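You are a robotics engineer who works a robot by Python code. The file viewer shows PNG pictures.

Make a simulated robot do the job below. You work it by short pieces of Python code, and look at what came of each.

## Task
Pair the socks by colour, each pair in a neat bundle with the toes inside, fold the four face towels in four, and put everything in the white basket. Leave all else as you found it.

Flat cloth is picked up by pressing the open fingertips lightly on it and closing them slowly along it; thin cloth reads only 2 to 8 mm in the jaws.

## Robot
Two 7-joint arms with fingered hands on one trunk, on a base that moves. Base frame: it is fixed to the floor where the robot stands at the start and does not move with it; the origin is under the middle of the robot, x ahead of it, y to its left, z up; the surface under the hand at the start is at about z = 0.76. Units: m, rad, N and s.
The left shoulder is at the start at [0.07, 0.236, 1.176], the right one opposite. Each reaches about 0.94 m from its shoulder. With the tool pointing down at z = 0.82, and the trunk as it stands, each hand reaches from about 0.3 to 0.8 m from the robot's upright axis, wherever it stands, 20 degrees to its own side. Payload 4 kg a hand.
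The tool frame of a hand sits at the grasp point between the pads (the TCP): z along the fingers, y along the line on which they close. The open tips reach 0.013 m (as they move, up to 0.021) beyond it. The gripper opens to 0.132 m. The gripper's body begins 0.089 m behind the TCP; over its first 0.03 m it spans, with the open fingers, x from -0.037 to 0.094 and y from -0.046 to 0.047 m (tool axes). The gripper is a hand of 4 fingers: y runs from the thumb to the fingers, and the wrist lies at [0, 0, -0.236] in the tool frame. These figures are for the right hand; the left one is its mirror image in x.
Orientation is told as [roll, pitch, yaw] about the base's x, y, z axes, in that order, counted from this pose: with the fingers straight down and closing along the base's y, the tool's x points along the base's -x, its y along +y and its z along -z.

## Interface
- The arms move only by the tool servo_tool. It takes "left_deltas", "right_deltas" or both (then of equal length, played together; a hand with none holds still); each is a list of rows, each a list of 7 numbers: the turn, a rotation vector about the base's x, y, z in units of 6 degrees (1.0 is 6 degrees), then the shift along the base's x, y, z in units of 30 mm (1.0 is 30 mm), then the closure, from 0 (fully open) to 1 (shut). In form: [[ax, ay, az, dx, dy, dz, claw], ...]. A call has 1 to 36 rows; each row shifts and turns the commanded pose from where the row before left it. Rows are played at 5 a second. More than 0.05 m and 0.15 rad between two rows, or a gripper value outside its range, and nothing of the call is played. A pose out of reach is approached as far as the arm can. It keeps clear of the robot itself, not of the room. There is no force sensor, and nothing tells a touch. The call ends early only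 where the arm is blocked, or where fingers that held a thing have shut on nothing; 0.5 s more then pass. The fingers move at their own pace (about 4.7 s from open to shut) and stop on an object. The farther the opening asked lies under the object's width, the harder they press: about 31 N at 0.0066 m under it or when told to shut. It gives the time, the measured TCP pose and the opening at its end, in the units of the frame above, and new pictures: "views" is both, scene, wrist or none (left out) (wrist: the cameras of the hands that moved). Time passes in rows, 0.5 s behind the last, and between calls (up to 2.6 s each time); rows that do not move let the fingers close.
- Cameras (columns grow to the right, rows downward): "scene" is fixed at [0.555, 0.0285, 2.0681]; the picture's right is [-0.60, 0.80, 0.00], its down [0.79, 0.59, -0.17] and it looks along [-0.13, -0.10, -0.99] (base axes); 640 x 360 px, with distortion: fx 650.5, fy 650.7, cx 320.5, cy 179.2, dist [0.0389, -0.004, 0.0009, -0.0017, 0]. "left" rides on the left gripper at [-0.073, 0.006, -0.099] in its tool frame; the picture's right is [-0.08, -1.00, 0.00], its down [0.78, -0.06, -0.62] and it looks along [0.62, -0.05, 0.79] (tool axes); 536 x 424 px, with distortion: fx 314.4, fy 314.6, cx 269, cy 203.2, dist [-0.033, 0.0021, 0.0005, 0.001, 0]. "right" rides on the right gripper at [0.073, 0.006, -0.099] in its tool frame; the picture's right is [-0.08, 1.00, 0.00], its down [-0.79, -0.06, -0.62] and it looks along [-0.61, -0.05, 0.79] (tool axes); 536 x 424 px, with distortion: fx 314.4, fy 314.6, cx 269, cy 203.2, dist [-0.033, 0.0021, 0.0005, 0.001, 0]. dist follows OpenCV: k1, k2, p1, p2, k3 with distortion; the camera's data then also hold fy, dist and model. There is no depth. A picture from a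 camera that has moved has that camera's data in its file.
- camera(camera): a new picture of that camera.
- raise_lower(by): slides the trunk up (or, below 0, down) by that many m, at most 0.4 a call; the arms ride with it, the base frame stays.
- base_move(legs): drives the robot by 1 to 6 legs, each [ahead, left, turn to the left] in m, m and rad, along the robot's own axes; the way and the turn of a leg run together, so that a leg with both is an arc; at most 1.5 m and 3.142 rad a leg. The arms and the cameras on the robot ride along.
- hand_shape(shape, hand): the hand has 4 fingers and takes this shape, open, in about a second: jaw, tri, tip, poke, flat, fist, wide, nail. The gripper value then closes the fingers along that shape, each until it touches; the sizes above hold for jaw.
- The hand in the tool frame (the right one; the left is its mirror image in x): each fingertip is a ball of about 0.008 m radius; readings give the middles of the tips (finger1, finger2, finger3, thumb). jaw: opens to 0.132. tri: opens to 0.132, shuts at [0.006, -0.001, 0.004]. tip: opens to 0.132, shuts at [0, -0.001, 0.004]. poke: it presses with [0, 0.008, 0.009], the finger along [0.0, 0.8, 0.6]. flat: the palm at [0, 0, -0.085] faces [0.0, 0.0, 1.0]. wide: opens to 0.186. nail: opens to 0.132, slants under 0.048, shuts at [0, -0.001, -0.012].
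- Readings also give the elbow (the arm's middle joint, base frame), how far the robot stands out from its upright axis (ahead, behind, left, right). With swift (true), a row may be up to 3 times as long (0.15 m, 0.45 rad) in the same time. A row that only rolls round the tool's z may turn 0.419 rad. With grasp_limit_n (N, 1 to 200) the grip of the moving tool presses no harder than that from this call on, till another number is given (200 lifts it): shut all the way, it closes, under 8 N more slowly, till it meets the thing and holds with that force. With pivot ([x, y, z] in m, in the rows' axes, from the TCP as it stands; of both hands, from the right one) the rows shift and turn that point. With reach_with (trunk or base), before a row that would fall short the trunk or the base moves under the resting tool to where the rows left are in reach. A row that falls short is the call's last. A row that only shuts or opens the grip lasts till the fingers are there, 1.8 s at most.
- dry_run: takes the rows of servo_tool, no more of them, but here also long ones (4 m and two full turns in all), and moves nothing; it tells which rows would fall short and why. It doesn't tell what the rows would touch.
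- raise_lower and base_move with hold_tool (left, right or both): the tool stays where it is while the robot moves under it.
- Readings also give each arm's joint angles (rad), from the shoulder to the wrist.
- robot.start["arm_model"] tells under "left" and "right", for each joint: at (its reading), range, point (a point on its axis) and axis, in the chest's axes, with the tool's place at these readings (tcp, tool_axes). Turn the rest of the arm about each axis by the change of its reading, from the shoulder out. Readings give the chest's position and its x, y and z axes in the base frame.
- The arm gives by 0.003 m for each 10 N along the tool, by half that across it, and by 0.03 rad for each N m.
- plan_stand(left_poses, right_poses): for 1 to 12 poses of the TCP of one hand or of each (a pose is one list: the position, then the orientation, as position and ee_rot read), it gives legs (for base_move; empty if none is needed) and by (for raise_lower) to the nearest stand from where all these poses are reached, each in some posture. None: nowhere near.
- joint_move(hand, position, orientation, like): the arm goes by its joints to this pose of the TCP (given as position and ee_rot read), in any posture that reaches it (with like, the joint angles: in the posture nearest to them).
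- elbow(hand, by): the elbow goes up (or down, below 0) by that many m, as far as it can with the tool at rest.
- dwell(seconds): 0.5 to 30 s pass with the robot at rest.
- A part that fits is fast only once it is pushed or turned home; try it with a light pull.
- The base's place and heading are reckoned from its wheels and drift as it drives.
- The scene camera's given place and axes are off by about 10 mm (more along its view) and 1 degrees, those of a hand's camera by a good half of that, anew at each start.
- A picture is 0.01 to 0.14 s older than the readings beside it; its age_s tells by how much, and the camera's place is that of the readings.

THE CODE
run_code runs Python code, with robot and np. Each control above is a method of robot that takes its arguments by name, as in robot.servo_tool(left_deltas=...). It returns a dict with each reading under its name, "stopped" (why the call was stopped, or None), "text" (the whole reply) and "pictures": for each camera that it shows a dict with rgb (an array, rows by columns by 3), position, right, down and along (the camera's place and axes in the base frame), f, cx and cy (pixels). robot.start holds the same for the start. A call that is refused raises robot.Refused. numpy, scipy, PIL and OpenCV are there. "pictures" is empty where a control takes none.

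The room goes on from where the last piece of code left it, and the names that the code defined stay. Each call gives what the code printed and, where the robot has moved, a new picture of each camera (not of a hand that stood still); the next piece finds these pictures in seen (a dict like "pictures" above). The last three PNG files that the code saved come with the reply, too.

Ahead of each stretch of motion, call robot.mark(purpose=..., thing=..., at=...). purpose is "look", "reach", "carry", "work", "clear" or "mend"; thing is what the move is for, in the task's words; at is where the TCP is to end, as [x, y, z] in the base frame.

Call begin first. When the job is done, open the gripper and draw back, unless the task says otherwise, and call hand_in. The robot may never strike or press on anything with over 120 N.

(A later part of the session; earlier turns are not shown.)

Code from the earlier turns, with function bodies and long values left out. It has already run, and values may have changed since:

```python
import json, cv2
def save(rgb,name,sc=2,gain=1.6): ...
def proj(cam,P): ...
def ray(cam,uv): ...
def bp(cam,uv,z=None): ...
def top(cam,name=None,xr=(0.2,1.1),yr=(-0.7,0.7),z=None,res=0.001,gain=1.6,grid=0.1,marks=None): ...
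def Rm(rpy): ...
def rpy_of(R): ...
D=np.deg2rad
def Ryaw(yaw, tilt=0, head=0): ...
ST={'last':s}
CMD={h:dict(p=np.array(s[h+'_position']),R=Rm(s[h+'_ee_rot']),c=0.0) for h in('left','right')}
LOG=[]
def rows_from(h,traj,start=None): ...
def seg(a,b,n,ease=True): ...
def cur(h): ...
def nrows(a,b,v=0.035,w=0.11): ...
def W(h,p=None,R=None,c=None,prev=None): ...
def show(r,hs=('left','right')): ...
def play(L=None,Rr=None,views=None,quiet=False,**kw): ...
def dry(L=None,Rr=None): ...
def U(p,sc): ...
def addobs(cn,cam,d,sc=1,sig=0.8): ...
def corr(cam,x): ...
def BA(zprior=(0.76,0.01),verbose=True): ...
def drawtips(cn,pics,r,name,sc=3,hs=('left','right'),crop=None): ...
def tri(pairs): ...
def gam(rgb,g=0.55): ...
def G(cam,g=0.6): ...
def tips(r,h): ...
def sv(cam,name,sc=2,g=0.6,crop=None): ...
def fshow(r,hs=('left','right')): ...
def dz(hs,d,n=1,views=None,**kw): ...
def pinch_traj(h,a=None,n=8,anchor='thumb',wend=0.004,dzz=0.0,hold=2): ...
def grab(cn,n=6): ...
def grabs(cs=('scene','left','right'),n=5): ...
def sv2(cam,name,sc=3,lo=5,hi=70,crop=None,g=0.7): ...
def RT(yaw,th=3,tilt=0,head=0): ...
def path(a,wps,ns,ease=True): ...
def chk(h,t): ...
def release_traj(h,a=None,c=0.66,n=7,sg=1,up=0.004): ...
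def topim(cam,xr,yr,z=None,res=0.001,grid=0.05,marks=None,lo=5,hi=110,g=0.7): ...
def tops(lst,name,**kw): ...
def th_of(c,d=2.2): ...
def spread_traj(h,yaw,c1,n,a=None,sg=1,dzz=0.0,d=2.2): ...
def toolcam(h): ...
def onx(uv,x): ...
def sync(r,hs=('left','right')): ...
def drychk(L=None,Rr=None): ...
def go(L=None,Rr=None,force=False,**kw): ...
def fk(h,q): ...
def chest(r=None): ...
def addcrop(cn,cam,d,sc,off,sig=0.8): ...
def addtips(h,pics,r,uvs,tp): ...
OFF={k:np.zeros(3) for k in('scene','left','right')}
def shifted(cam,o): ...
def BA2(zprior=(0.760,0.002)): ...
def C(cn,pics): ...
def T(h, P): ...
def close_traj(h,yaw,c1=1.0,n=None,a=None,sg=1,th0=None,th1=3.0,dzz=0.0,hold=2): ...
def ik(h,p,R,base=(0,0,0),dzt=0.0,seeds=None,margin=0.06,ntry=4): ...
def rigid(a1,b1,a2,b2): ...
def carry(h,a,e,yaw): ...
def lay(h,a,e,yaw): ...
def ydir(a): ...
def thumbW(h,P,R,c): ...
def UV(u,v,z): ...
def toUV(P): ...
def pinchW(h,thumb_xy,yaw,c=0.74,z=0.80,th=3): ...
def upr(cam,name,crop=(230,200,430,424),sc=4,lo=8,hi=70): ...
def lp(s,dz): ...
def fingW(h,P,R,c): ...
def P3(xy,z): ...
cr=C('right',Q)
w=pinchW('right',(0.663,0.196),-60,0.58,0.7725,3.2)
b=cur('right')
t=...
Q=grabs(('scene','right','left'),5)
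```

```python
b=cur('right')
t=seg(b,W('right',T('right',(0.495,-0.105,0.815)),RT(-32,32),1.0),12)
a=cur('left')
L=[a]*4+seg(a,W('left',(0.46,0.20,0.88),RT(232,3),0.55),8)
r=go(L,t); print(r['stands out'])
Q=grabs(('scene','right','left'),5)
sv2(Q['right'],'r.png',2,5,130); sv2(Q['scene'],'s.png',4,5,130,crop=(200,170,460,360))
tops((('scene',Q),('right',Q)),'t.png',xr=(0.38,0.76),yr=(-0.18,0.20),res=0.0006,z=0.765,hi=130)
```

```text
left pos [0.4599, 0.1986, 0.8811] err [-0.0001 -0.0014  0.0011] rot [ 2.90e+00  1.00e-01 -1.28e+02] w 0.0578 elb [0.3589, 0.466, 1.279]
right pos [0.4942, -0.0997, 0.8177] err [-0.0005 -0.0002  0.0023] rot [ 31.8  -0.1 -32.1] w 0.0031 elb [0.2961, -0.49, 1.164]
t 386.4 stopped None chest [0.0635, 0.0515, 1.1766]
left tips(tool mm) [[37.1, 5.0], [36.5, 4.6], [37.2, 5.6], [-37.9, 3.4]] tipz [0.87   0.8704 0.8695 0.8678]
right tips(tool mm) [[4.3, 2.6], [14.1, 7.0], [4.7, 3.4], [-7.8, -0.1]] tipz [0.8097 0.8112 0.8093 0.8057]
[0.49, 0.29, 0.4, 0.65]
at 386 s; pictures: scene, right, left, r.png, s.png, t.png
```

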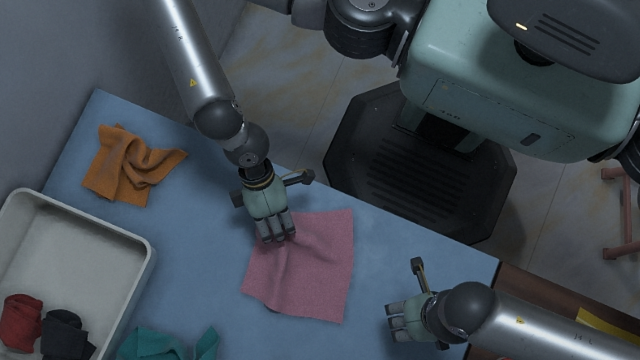

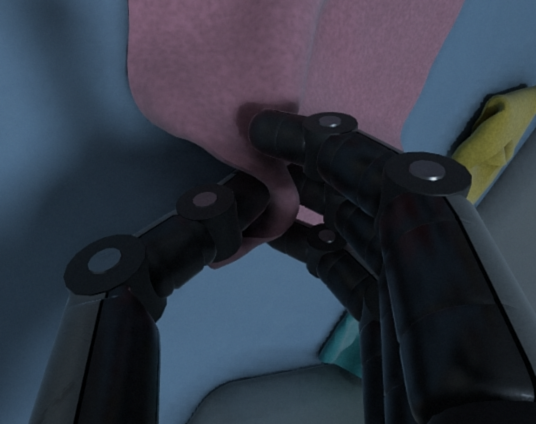

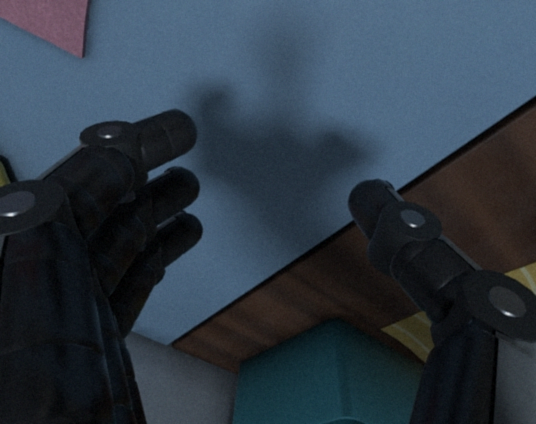

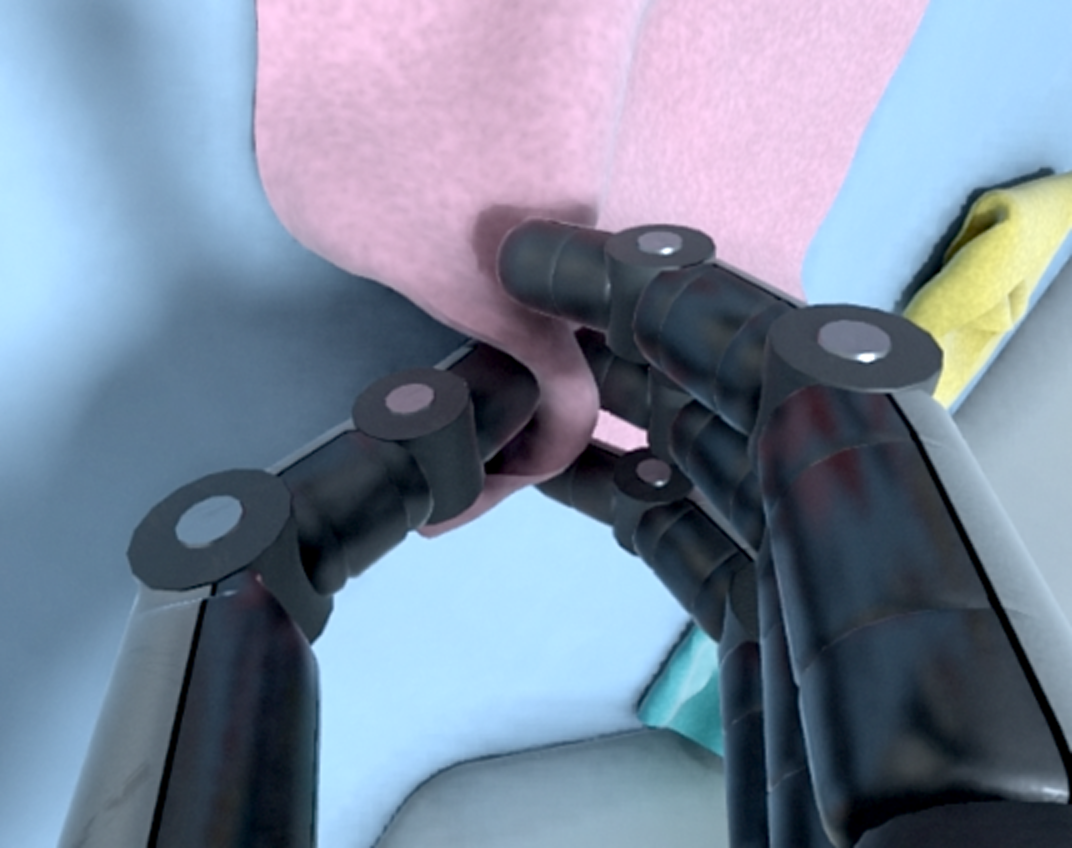

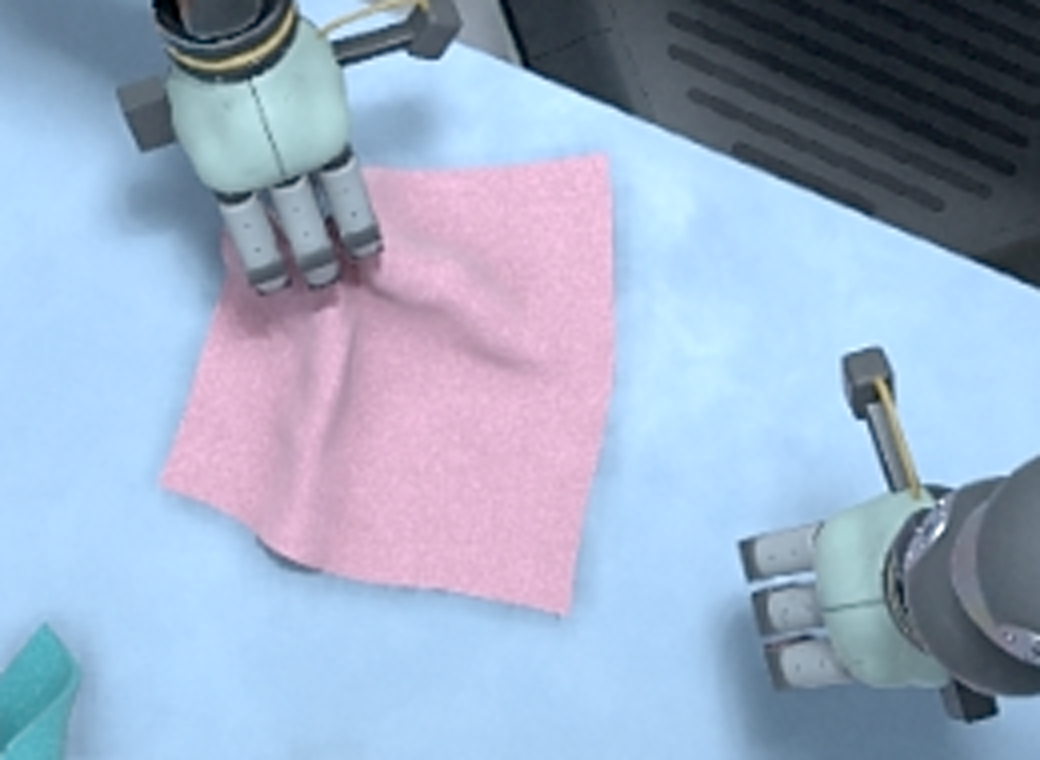

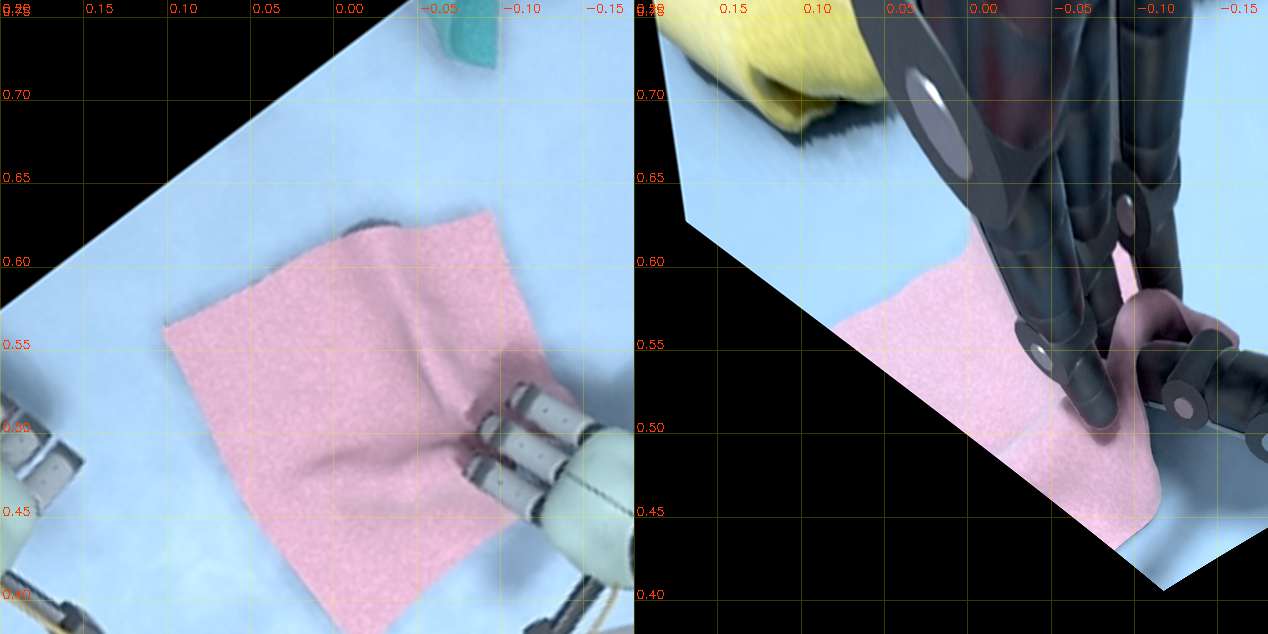

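```python
robot.mark(purpose='clear',thing='pink towel',at=[0.47,-0.14,0.84])
b=cur('right')
t=seg(b,W('right',T('right',(0.488,-0.122,0.7765)),RT(-24,6),1.0),6)
t+=spread_traj('right',-24,0.55,9,a=t[-1],sg=-1,d=3.5)
e=t[-1]
t+=seg(e,W('right',e[0]+np.array([0.0,-0.01,0.06]),RT(-10,3),0.5),4)
r=go(None,t); print(r['stands out'])
Q=grabs(('scene','right'),5)
tops((('scene',Q),('right',Q)),'t.png',xr=(0.32,0.70),yr=(-0.26,0.14),res=0.0006,z=0.765,hi=130)
```

```text
right pos [0.4754, -0.1549, 0.8393] err [-0.0002 -0.0012  0.0024] rot [  3.   -0.1 -10.1] w 0.0653 elb [0.395, -0.4349, 1.217]
t 391.0 stopped None chest [0.0637, 0.0514, 1.1753]
right tips(tool mm) [[41.2, 5.4], [41.1, 5.3], [41.1, 5.4], [-41.8, 3.3]] tipz [0.828  0.8281 0.8281 0.8258]
[0.49, 0.29, 0.4, 0.63]
at 391 s; pictures: scene, right, t.png
```

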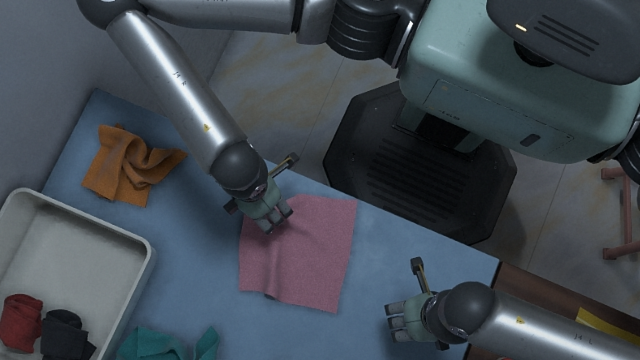

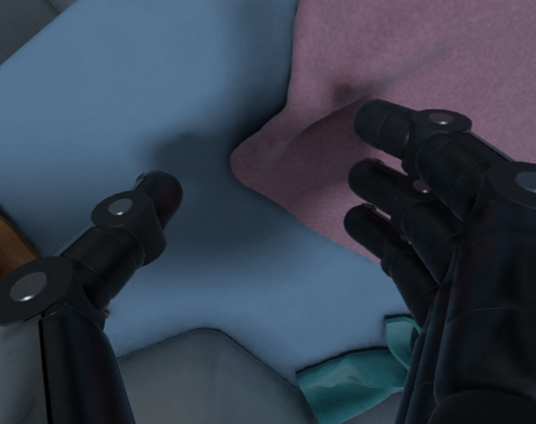

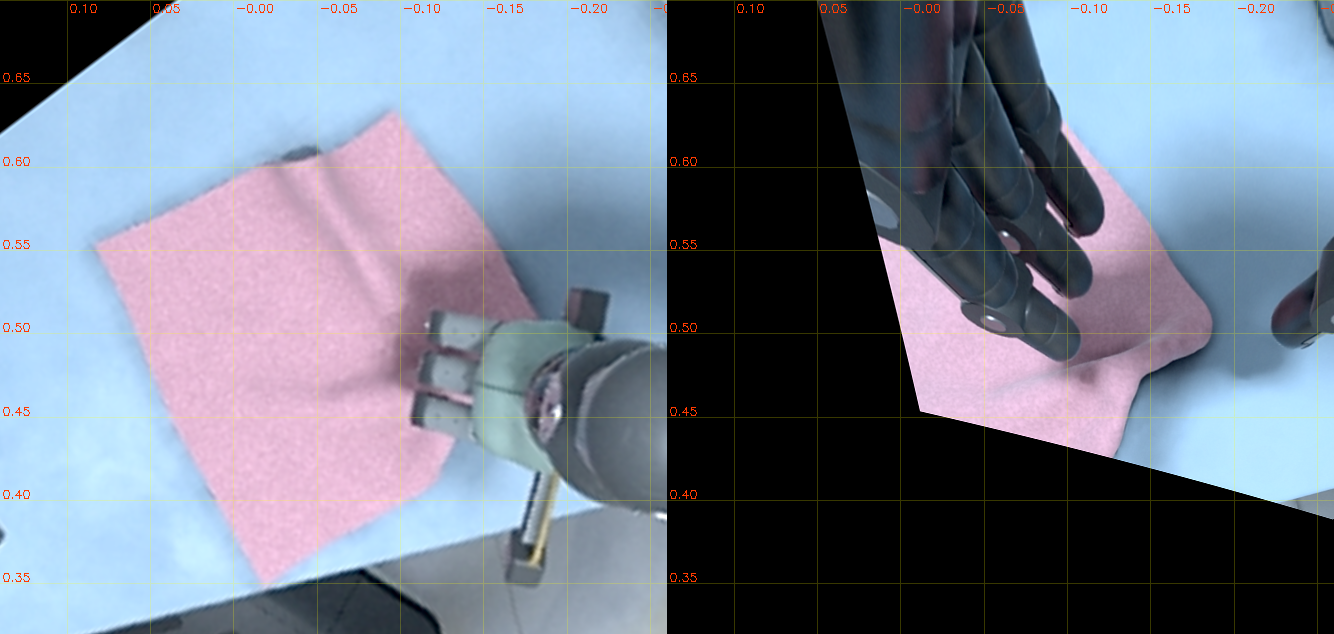

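```python
robot.mark(purpose='mend',thing='tucked corner of the pink towel',at=[0.40,-0.045,0.776])
b=cur('right')
p=T('right',(0.570,-0.060,0.7735)); p[2]=0.7735
t=path(b,[W('right',p+np.array([-0.01,-0.01,0.035]),RT(16,2),0.52),W('right',p,RT(20,1.5),0.52)],[5,4]); t+=[t[-1]]
pe=T('right',UV(0.392,-0.14,0.7735)); pe[2]=0.7735
t2=seg(t[-1],W('right',pe,RT(2,1.5),0.46),12)
print(drychk(None,t+t2))
r=go(None,t)
r=go(None,t2); print(r['stands out'])
Q=grabs(('scene','right'),5)
sv2(Q['right'],'r.png',2,5,130); sv2(Q['scene'],'s.png',4,5,130,crop=(200,130,460,320))
```

```text
True
right pos [0.5702, -0.0546, 0.7765] err [ 0.0005 -0.0001  0.003 ] rot [ 1.6  0.1 19.8] w 0.0646 elb [0.4971, -0.3091, 1.2111]
t 393.2 stopped None chest [0.0642, 0.0519, 1.176]
right tips(tool mm) [[40.3, 4.5], [39.9, 4.9], [39.9, 4.9], [-41.8, 3.3]] tipz [0.7652 0.7647 0.7647 0.764 ]
right pos [0.4134, -0.039, 0.7763] err [-0.0002  0.0001  0.0028] rot [1.5 0.  1.8] w 0.0704 elb [0.5069, -0.29, 1.1973]
t 396.0 stopped None chest [0.0638, 0.0521, 1.1754]
right tips(tool mm) [[42.9, 5.1], [42.2, 4.9], [42.6, 4.7], [-45.5, 2.8]] tipz [0.7643 0.7645 0.7647 0.7643]
[0.49, 0.29, 0.4, 0.52]
at 398 s; pictures: scene, right, r.png, s.png
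```

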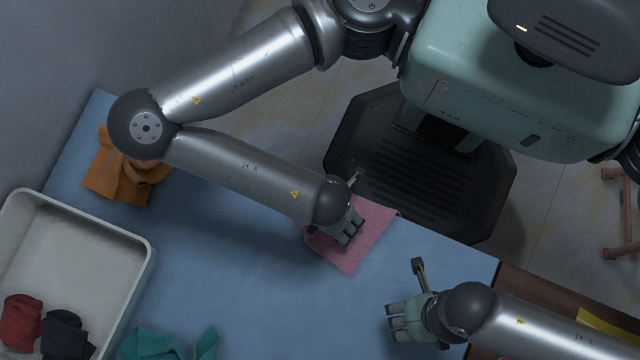

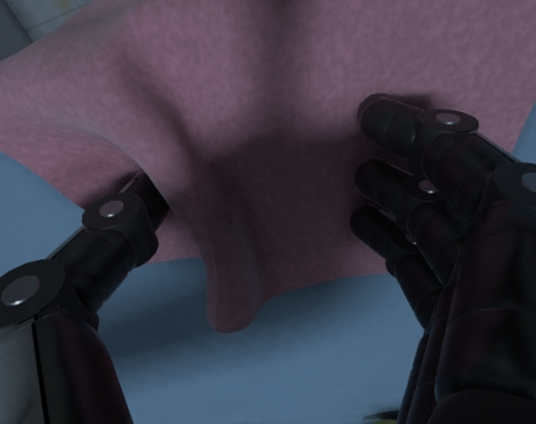

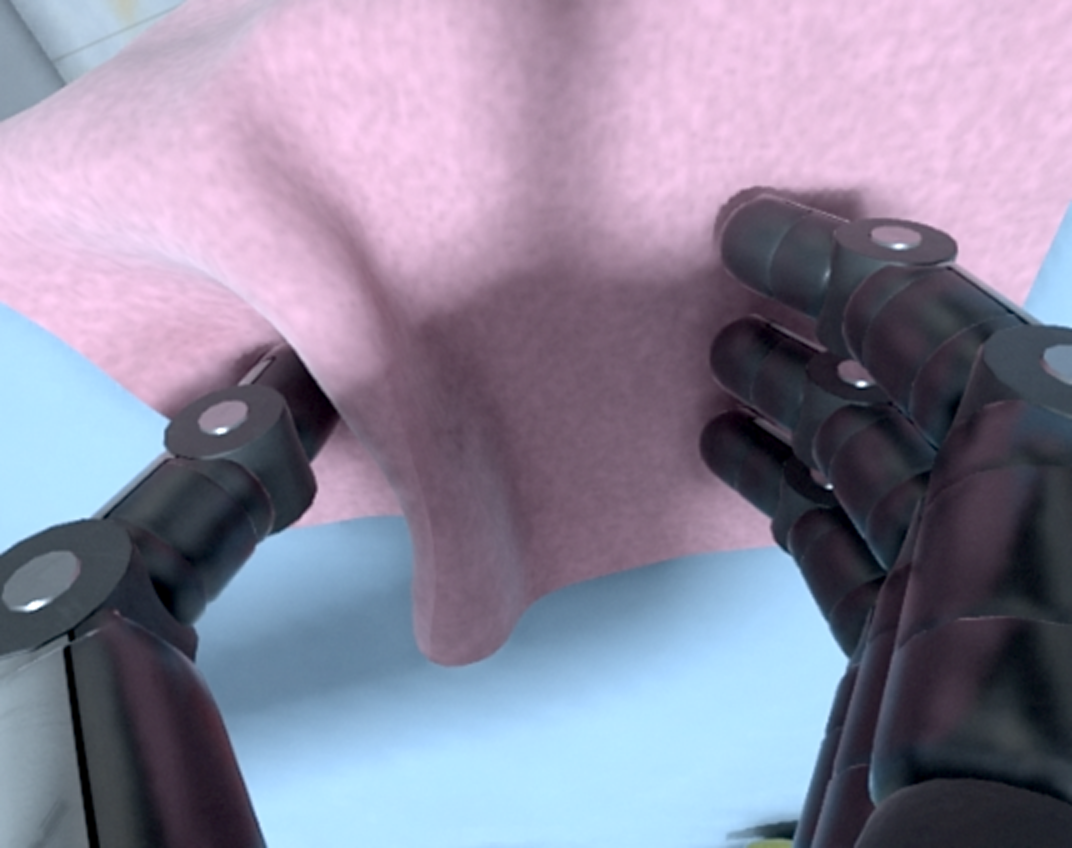

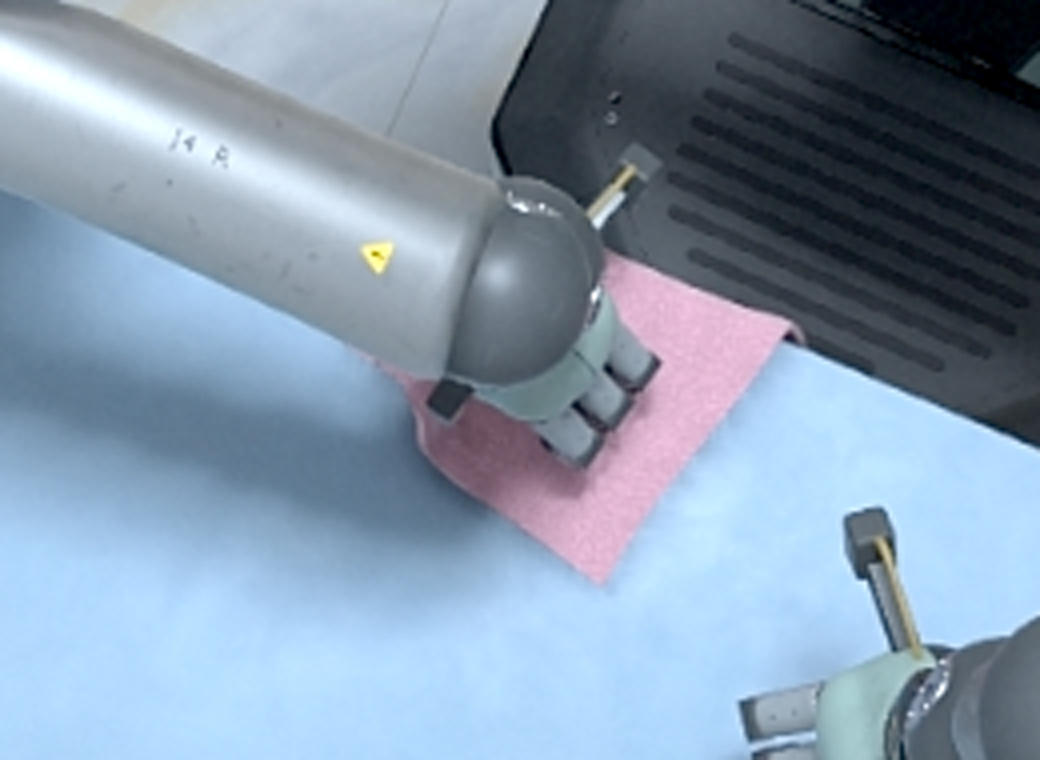

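```python
b=cur('right')
pe=T('right',UV(0.585,-0.10,0.7735)); pe[2]=0.7735
t=path(b,[W('right',b[0]+UV(0.03,-0.01,0),RT(3,2),0.25),W('right',pe,RT(10,1.5),0.08)],[5,12])
t+=seg(t[-1],W('right',pe+np.array([-0.005,-0.02,0.06]),RT(20,1),0.1),4)
r=go(None,t); print(r['stands out'])
Q=grabs(('scene','right'),5)
sv2(Q['right'],'r.png',2,5,130)
tops((('scene',Q),('right',Q)),'t.png',xr=(0.32,0.72),yr=(-0.18,0.22),res=0.0006,z=0.765,hi=130)
```

```text
right pos [0.5866, 0.0248, 0.8364] err [-0.0003 -0.      0.0029] rot [ 1.3 -0.1 19.8] w 0.12 elb [0.5151, -0.2409, 1.248]
t 402.5 stopped None chest [0.0642, 0.052, 1.1755]
right tips(tool mm) [[66.9, 5.2], [66.3, 4.9], [68.3, 5.2], [-69.6, 3.5]] tipz [0.8247 0.825  0.8248 0.8233]
[0.55, 0.29, 0.4, 0.47]
at 403 s; pictures: scene, right, r.png, t.png
```

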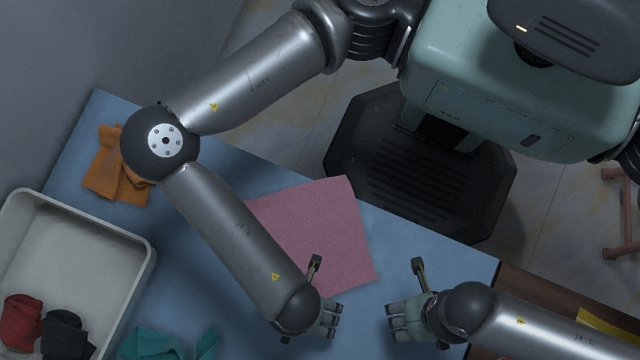

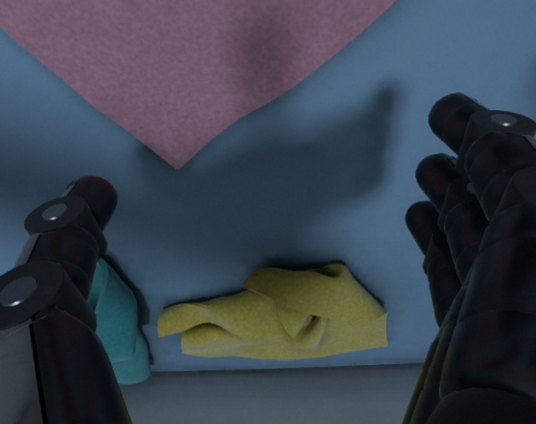

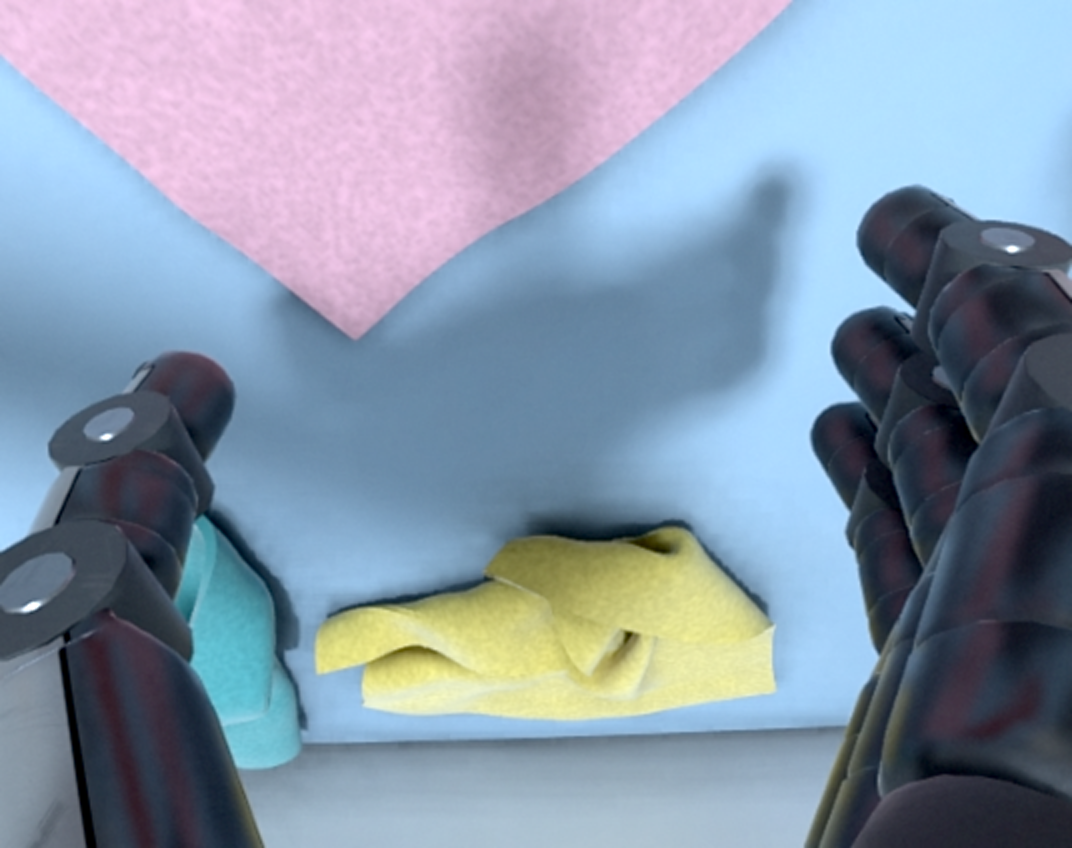

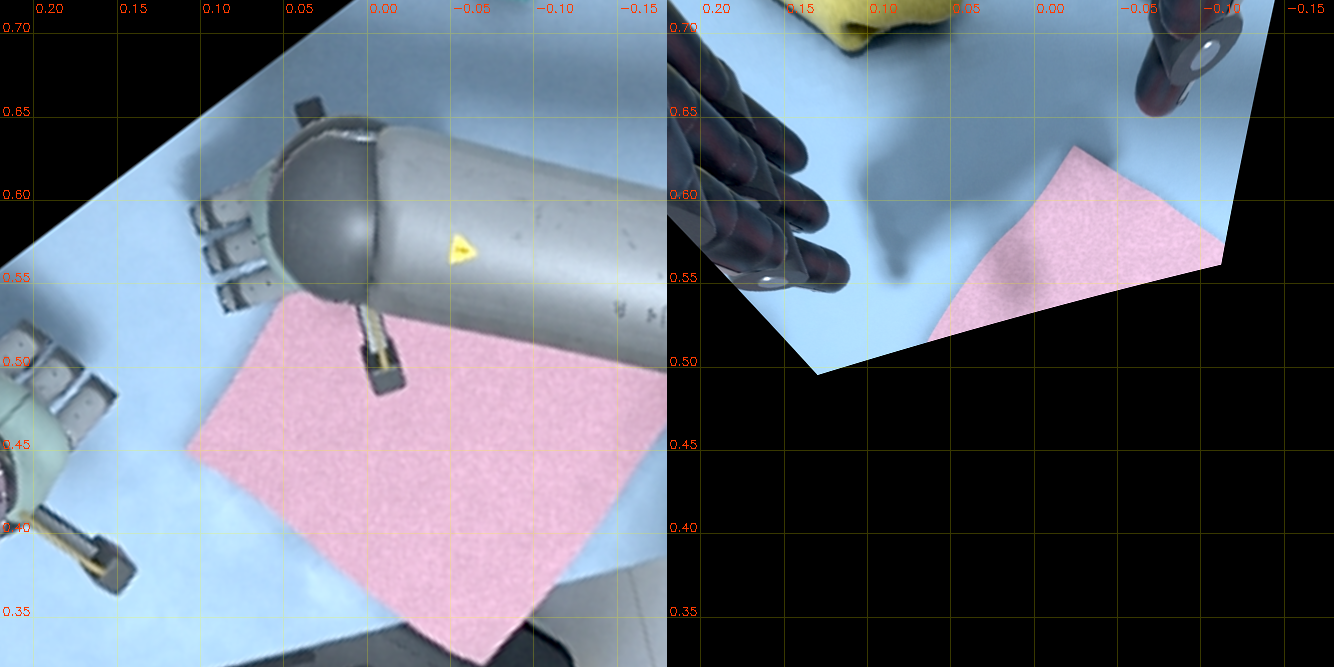

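```python
from scipy.optimize import least_squares
def colmask(rgb,col):
    im=cv2.GaussianBlur(rgb.astype(np.float32),(0,0),0.6); r_,g_,b_=im[...,0],im[...,1],im[...,2]; s=r_+g_+b_+1e-3
    rn,gn,bn=r_/s,g_/s,b_/s
    table=(bn>0.39)&(rn<0.28)&(gn<bn-0.04)&(s>95)
    if col=='pink': m=(rn>0.345)&(gn<0.30)&(bn>0.30)&(s>70)
    if col=='yellow': m=(bn<0.26)&(gn>0.35)&(rn>0.33)&(s>60)
    if col=='teal': m=(rn<0.20)&(gn>bn-0.035)&(s>50)
    if col=='orange': m=(rn>0.43)&(bn<0.25)&(gn<0.36)&(s>50)
    return m,table
def edgepts(cam,col,z=0.7635):
    m,tb=colmask(cam['rgb'],col); k=np.ones((3,3),np.uint8)
    m=cv2.morphologyEx(m.astype(np.uint8),cv2.MORPH_OPEN,k); tb=cv2.morphologyEx(tb.astype(np.uint8),cv2.MORPH_OPEN,k)
    dm=cv2.distanceTransform(1-m,cv2.DIST_L2,3); dt=cv2.distanceTransform(1-tb,cv2.DIST_L2,3)
    e=(np.abs(dm-dt)<=1.0)&(dm+dt<=4.5)
    v,u=np.nonzero(e)
    return bp(cam,np.c_[u,v].astype(float),z)[:,:2] if len(u) else np.zeros((0,2))
def fitrect(P,x0,fixL=None):
    def f(x):
        c,s=np.cos(x[2]),np.sin(x[2]); q=(P-x[:2])@np.array([[c,-s],[s,c]])
        a,b=(x[3],x[4]) if fixL is None else fixL
        return np.maximum(np.abs(q[:,0])-a/2,np.abs(q[:,1])-b/2)
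    so=least_squares(f,x0,loss='cauchy',f_scale=0.002); x=so.x.copy()
    if fixL is not None: x[3:5]=fixL
    return x,np.median(np.abs(so.fun))
def corners(x):
    e1=np.array([np.cos(x[2]),np.sin(x[2])]); e2=np.array([-e1[1],e1[0]])
    return np.array([x[:2]+i*e1*x[3]/2+j*e2*x[4]/2 for i,j in((1,1),(1,-1),(-1,-1),(-1,1))])
Ps=edgepts(C('scene',Q),'pink'); Pr=edgepts(C('right',Q),'pink'); print(len(Ps),len(Pr))
x,e=fitrect(np.vstack([Ps,Pr[::4]]),[0.475,-0.048,D(-36),0.228,0.228]); print(np.round(x,4),np.rad2deg(x[2]),e,np.round(corners(x),3))
SQ=x
def ridge_poses(x,inset=0.033,c=0.455,z=0.81,th=2.3):
    """thumbs toward heading x[2]; left hand on the left of that heading"""
    e1=np.array([np.cos(x[2]),np.sin(x[2])]); e2=np.array([-e1[1],e1[0]]); yaw=np.rad2deg(x[2])+90; out={}
    for h,s in (('left',1),('right',-1)):
        P=x[:2]+s*e2*(x[4]/2-inset)-e1*0.001
        q=T(h,(P[0],P[1],z)); q[2]=z; out[h]=(q,RT(yaw,th),c)
    return out,yaw
w,yaw=ridge_poses(SQ)
robot.mark(purpose='reach',thing='middle line of the pink towel',at=[0.43,-0.11,0.772])
a=cur('left'); b=cur('right')
t=path(b,[W('right',(0.50,-0.07,0.85),RT(40,2),0.35),w['right']],[5,5])
print('left yaw now 232 ->',yaw)
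L=path(a,[W('left',(0.50,0.16,0.87),RT(140,2),0.48),w['left']],[12,12])
print(drychk(L,t))
```

```text
374 601
[ 0.4772 -0.0488 -0.6243  0.2316  0.2298] -35.77217038996066 0.0015144883862344416 [[ 0.638 -0.023]
 [ 0.504 -0.21 ]
 [ 0.316 -0.074]
 [ 0.45   0.112]]
left yaw now 232 -> 54.22782961003934
True
at 403 s; pictures: scene
```

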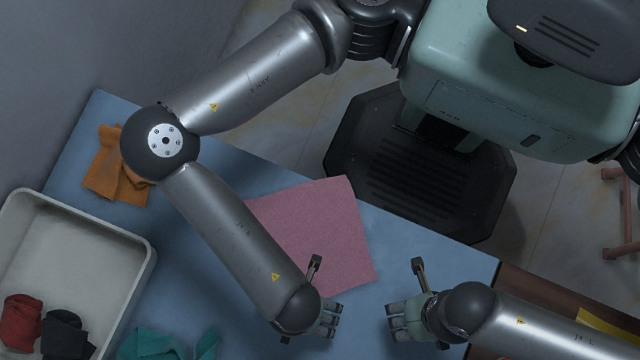

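```python
r=go(L,t); print(r['stands out'],r['left_joint angles'],r['right_joint angles'])
Q=grabs(('scene','right','left'),5)
mk=np.vstack([tips(r,h)+OFF[h] for h in('left','right')]); mk=np.vstack([mk[:,:2],corners(SQ)])
tops((('scene',Q),('right',Q),('left',Q)),'t.png',xr=(0.30,0.66),yr=(-0.23,0.13),res=0.0008,z=0.7635,hi=130,marks=mk)
for cn in ('scene','right','left'):
    P=edgepts(C(cn,Q),'pink'); x,e=fitrect(P,SQ,fixL=(0.231,0.231)); print(cn,len(P),np.round(x,4),e)
```

```text
left pos [0.5196, 0.0166, 0.8114] err [ 0.0003 -0.0017  0.0014] rot [ 2.6  0.  54.2] w 0.0711 elb [0.408, 0.2431, 1.251]
right pos [0.4283, -0.1094, 0.813] err [ 0.     -0.0002  0.003 ] rot [ 2.4 -0.2 54. ] w 0.0711 elb [0.4501, -0.3799, 1.2259]
t 407.9 stopped None chest [0.064, 0.0506, 1.1751]
left tips(tool mm) [[43.8, 5.4], [43.1, 4.5], [44.6, 5.5], [-44.7, 4.5]] tipz [0.8    0.8008 0.7999 0.7969]
right tips(tool mm) [[44.2, 4.7], [43.6, 5.2], [42.3, 5.4], [-44.4, 3.4]] tipz [0.8021 0.8016 0.8015 0.7997]
[0.52, 0.29, 0.31, 0.59] [1.855, -0.311, -2.075, 1.428, -1.045, 0.38, -0.677] [1.895, 0.991, -2.173, 2.491, -1.201, -0.122, 0.712]
scene 374 [ 0.4749 -0.0457 -0.6678  0.231   0.231 ] 0.0015057049407904907
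right 1365 [ 0.4722 -0.0451 -0.6179  0.231   0.231 ] 0.0013063174520862864
left 998 [ 0.4752 -0.0498 -0.6216  0.231   0.231 ] 0.0010371250852939523
at 408 s; pictures: scene, right, left, t.png
```

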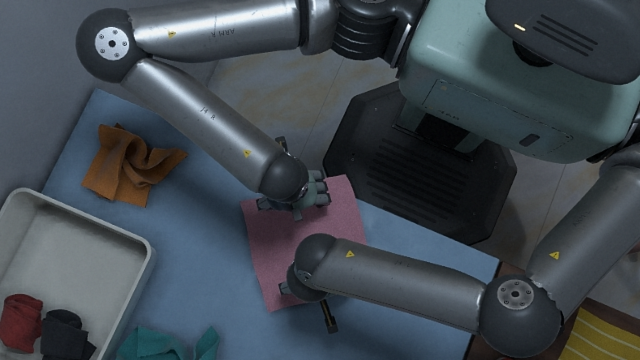

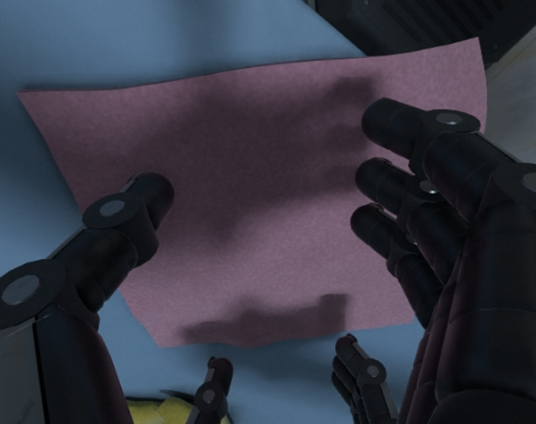

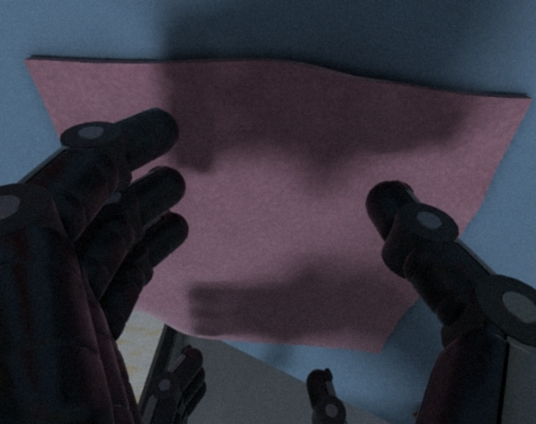

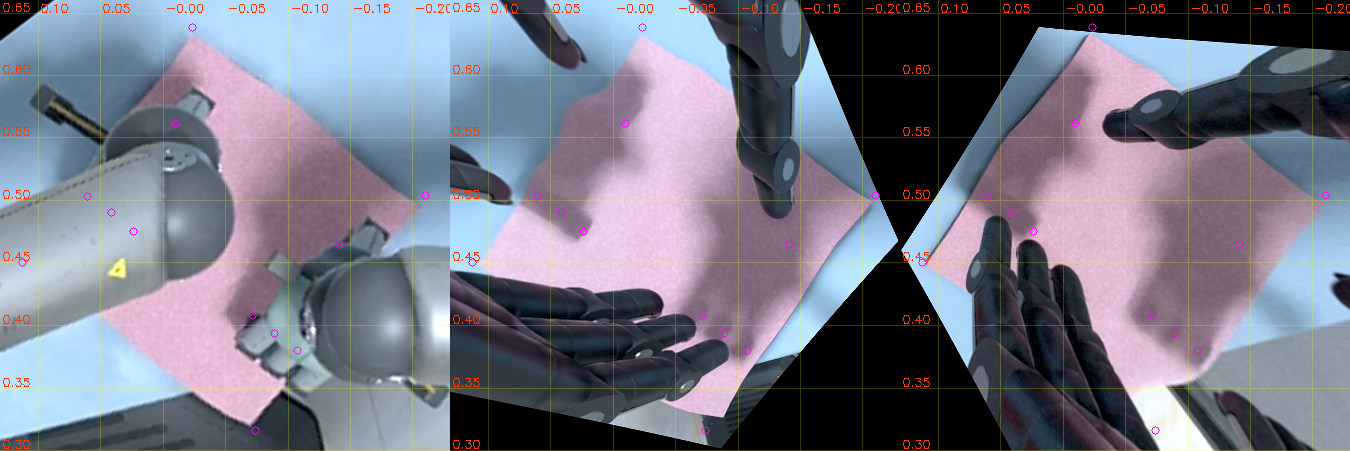

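```python
e1=np.array([np.cos(SQ[2]),np.sin(SQ[2]),0]); e2=np.array([-e1[1],e1[0],0])
tr_={}
for h,z in (('left',0.7722),('right',0.7714)):
    a=cur(h); p=a[0]-0.0035*e1; p[2]=z
    t=seg(a,W(h,p,RT(yaw,2.0),0.455),4); t+=[t[-1]]
    t+=close_traj(h,yaw,a=t[-1],n=15,sg=0,th1=4.5,dzz=0.0)
    tr_[h]=t
r=go(tr_['left'],tr_['right'],grasp_limit_n=12)
Q=grabs(('scene','right','left'),3)
sv2(Q['right'],'r0.png',2,5,110)
robot.mark(purpose='work',thing='fold the pink towel in half',at=[0.40,-0.09,0.87])
for h in ('left','right'):
    a=cur(h); tr_[h]=seg(a,W(h,a[0]+np.array([0.0,0,0.105]),RT(yaw,2)),7)
r=go(tr_['left'],tr_['right'])
Q=grabs(('scene','right','left'),3)
sv2(Q['right'],'r.png',2,5,110); sv2(Q['left'],'l.png',2,5,110)
```

```text
left pos [0.5157, 0.0181, 0.7745] err [-0.0008 -0.0022  0.0023] rot [ 4.7 -0.2 54.2] w 0.0133 elb [0.4141, 0.2359, 1.211]
right pos [0.4257, -0.1074, 0.7745] err [ 0.0003 -0.0002  0.0031] rot [ 4.6  0.1 54. ] w 0.0088 elb [0.4531, -0.3811, 1.1959]
t 412.7 stopped None chest [0.0636, 0.0505, 1.1759]
left tips(tool mm) [[11.9, 2.7], [15.8, 5.4], [12.3, 3.7], [-9.2, -0.3]] tipz [0.7649 0.7624 0.7637 0.766 ]
right tips(tool mm) [[9.4, 3.3], [14.2, 5.0], [8.8, 2.6], [-6.9, 1.4]] tipz [0.764  0.7627 0.7646 0.7646]
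DRY: right hand would fall short: row 5, 6, 7 (row 5: joint 4, 5 at its end (1 is at the shoulder); short by 0.016 m and 0.0 rad; the last pose is in reach with the trunk moved by 0.05 m; with reach_with the robot looks for a place from which the rows are in reach)
left fingertips at the last pose, as now bent (base frame): [[0.52, 0.045, 0.876], [0.503, 0.029, 0.874], [0.493, 0.008, 0.875], [0.523, 0.014, 0.878]]
right fingertips at the last pose, as now bent (base frame): [[0.405, -0.12, 0.875], [0.414, -0.098, 0.875], [0.431, -0.083, 0.876], [0.431, -0.111, 0.878]]
Traceback (most recent call last):
  File "code140", line 14, in <module>
    r=go(tr_['left'],tr_['right'])
  File "code31", line 22, in go
    if not drychk(L,Rr) and not force: raise Exception('not in reach; nothing moved')
                                       ^^^^^^^^^^^^^^^^^^^^^^^^^^^^^^^^^^^^^^^^^^^^^^
Exception: not in reach; nothing moved
at 413 s; pictures: scene, right, left, r0.png
```

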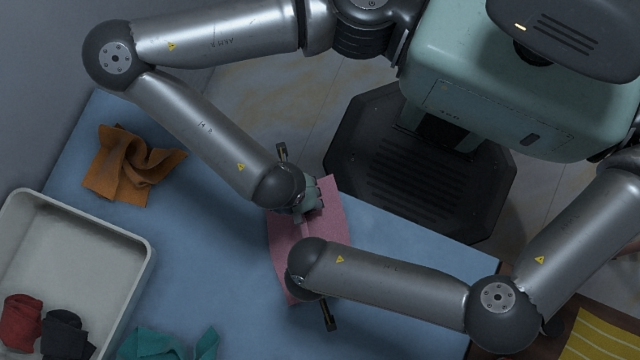

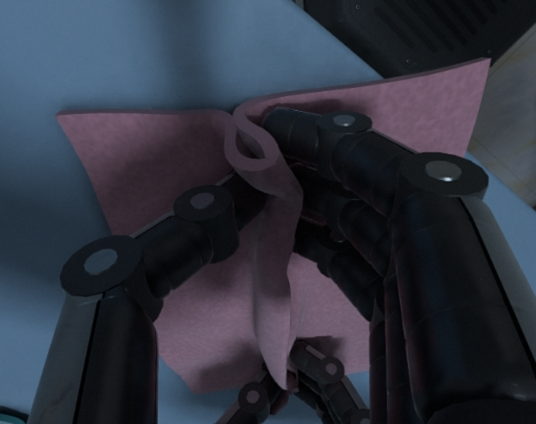

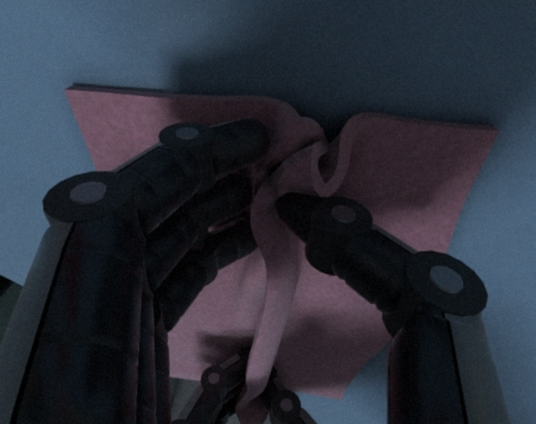

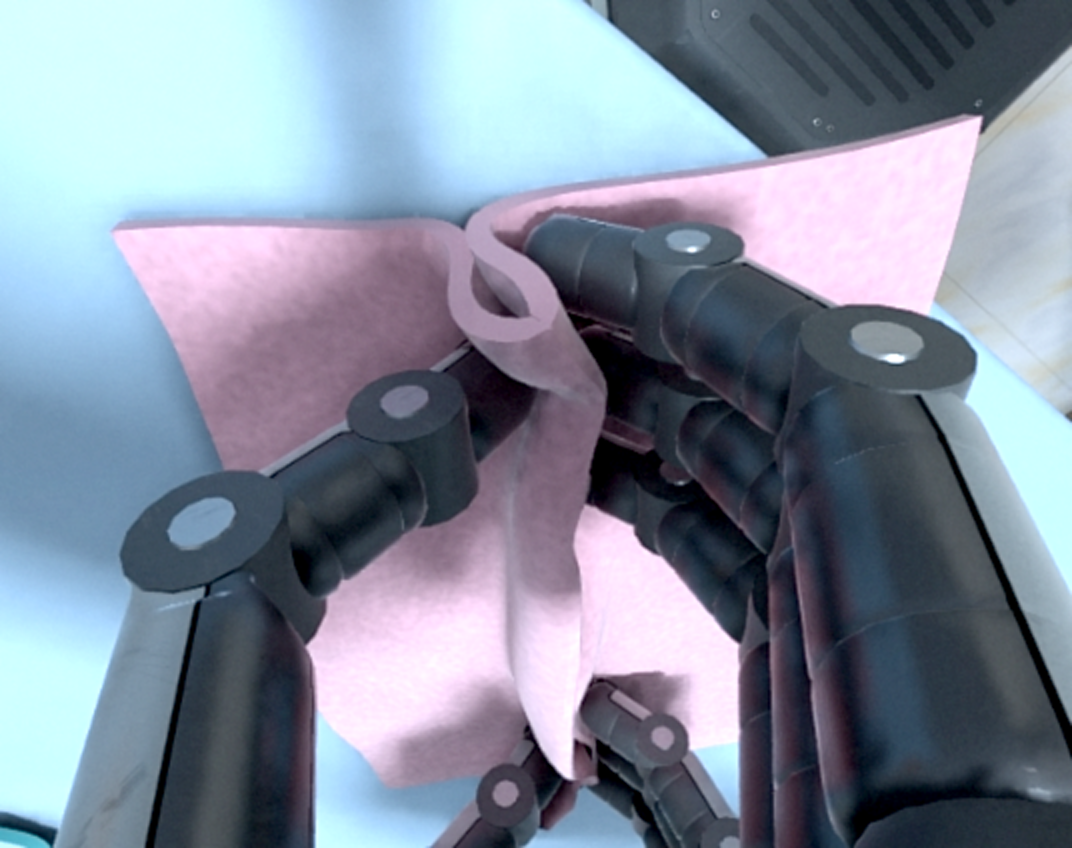

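```python
r=ST['last']; cr=C('right',Q); cl=C('left',Q)
for h,cam,uv in (('right',cr,[(57,115),(490,59)]),('left',cl,[(498,128),(67,88)])):
    tp=tips(r,h)+OFF[h]; P=bp(cam,uv,0.7645)
    print(h,np.round(P[:,:2],3).tolist(),'thumb side',round((P[0]-tp[3])@e1,4),'finger side',round((tp[1]-P[1])@e1,4))
```

```text
right [[0.462, -0.182], [0.337, -0.096]] thumb side 0.0619 finger side 0.0681
left [[0.6, 0.003], [0.477, 0.089]] thumb side 0.0633 finger side 0.0613
at 413 s; pictures: none, as the robot has not moved
```

```python
def two(cen,yaw,sep,z,th,c=1.0,off=0.0):
    """both TCPs for a ridge held at true centre cen; thumbs toward heading yaw-90"""
    e2=np.array([np.cos(D(yaw)),np.sin(D(yaw))]); out={}
    for h,s in (('left',1),('right',-1)):
        P=np.array(cen)+s*e2*sep/2; q=T(h,(P[0],P[1],z)); q[2]=z-(0.0012 if h=='right' else 0)
        out[h]=(q,RT(yaw,th),c)
    return out
def path2(ws,ns): return [path(cur(h),[w[h] for w in ws],ns) for h in ('left','right')]
pl=cur('left')[0]+OFF['left']; pr=cur('right')[0]+OFF['right']; SEP=np.linalg.norm((pl-pr)[:2]); c0=(pl+pr)[:2]/2; print(SEP,c0)
L,t=path2([two(c0+[0.006,0.008],58,SEP,0.83,4),two((0.495,-0.01),70,SEP,0.872,6)],[4,5])
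r=go(L,t)
Q=grabs(('scene','right','left'),3)
sv2(Q['right'],'r.png',2,5,110); sv2(Q['left'],'l.png',2,5,110)
```

```text
0.16379356135322726 [ 0.4742771  -0.04650959]
left pos [0.5172, 0.0656, 0.8727] err [-0.0008 -0.0014  0.0007] rot [ 6.  -0.1 69.6] w 0.0071 elb [0.405, 0.2929, 1.2791]
right pos [0.4667, -0.0815, 0.8734] err [-0.     -0.      0.0026] rot [ 6.1 -0.1 69.8] w 0.0044 elb [0.4539, -0.3658, 1.2541]
t 415.6 stopped None chest [0.0645, 0.0508, 1.1746]
left tips(tool mm) [[8.7, 3.9], [14.8, 6.1], [9.3, 3.7], [-7.9, 2.2]] tipz [0.8618 0.8602 0.8619 0.8617]
right tips(tool mm) [[5.0, 3.3], [14.5, 6.5], [7.0, 3.9], [-7.2, 2.3]] tipz [0.8626 0.8605 0.8623 0.8624]
at 416 s; pictures: scene, right, left, r.png, l.png
```

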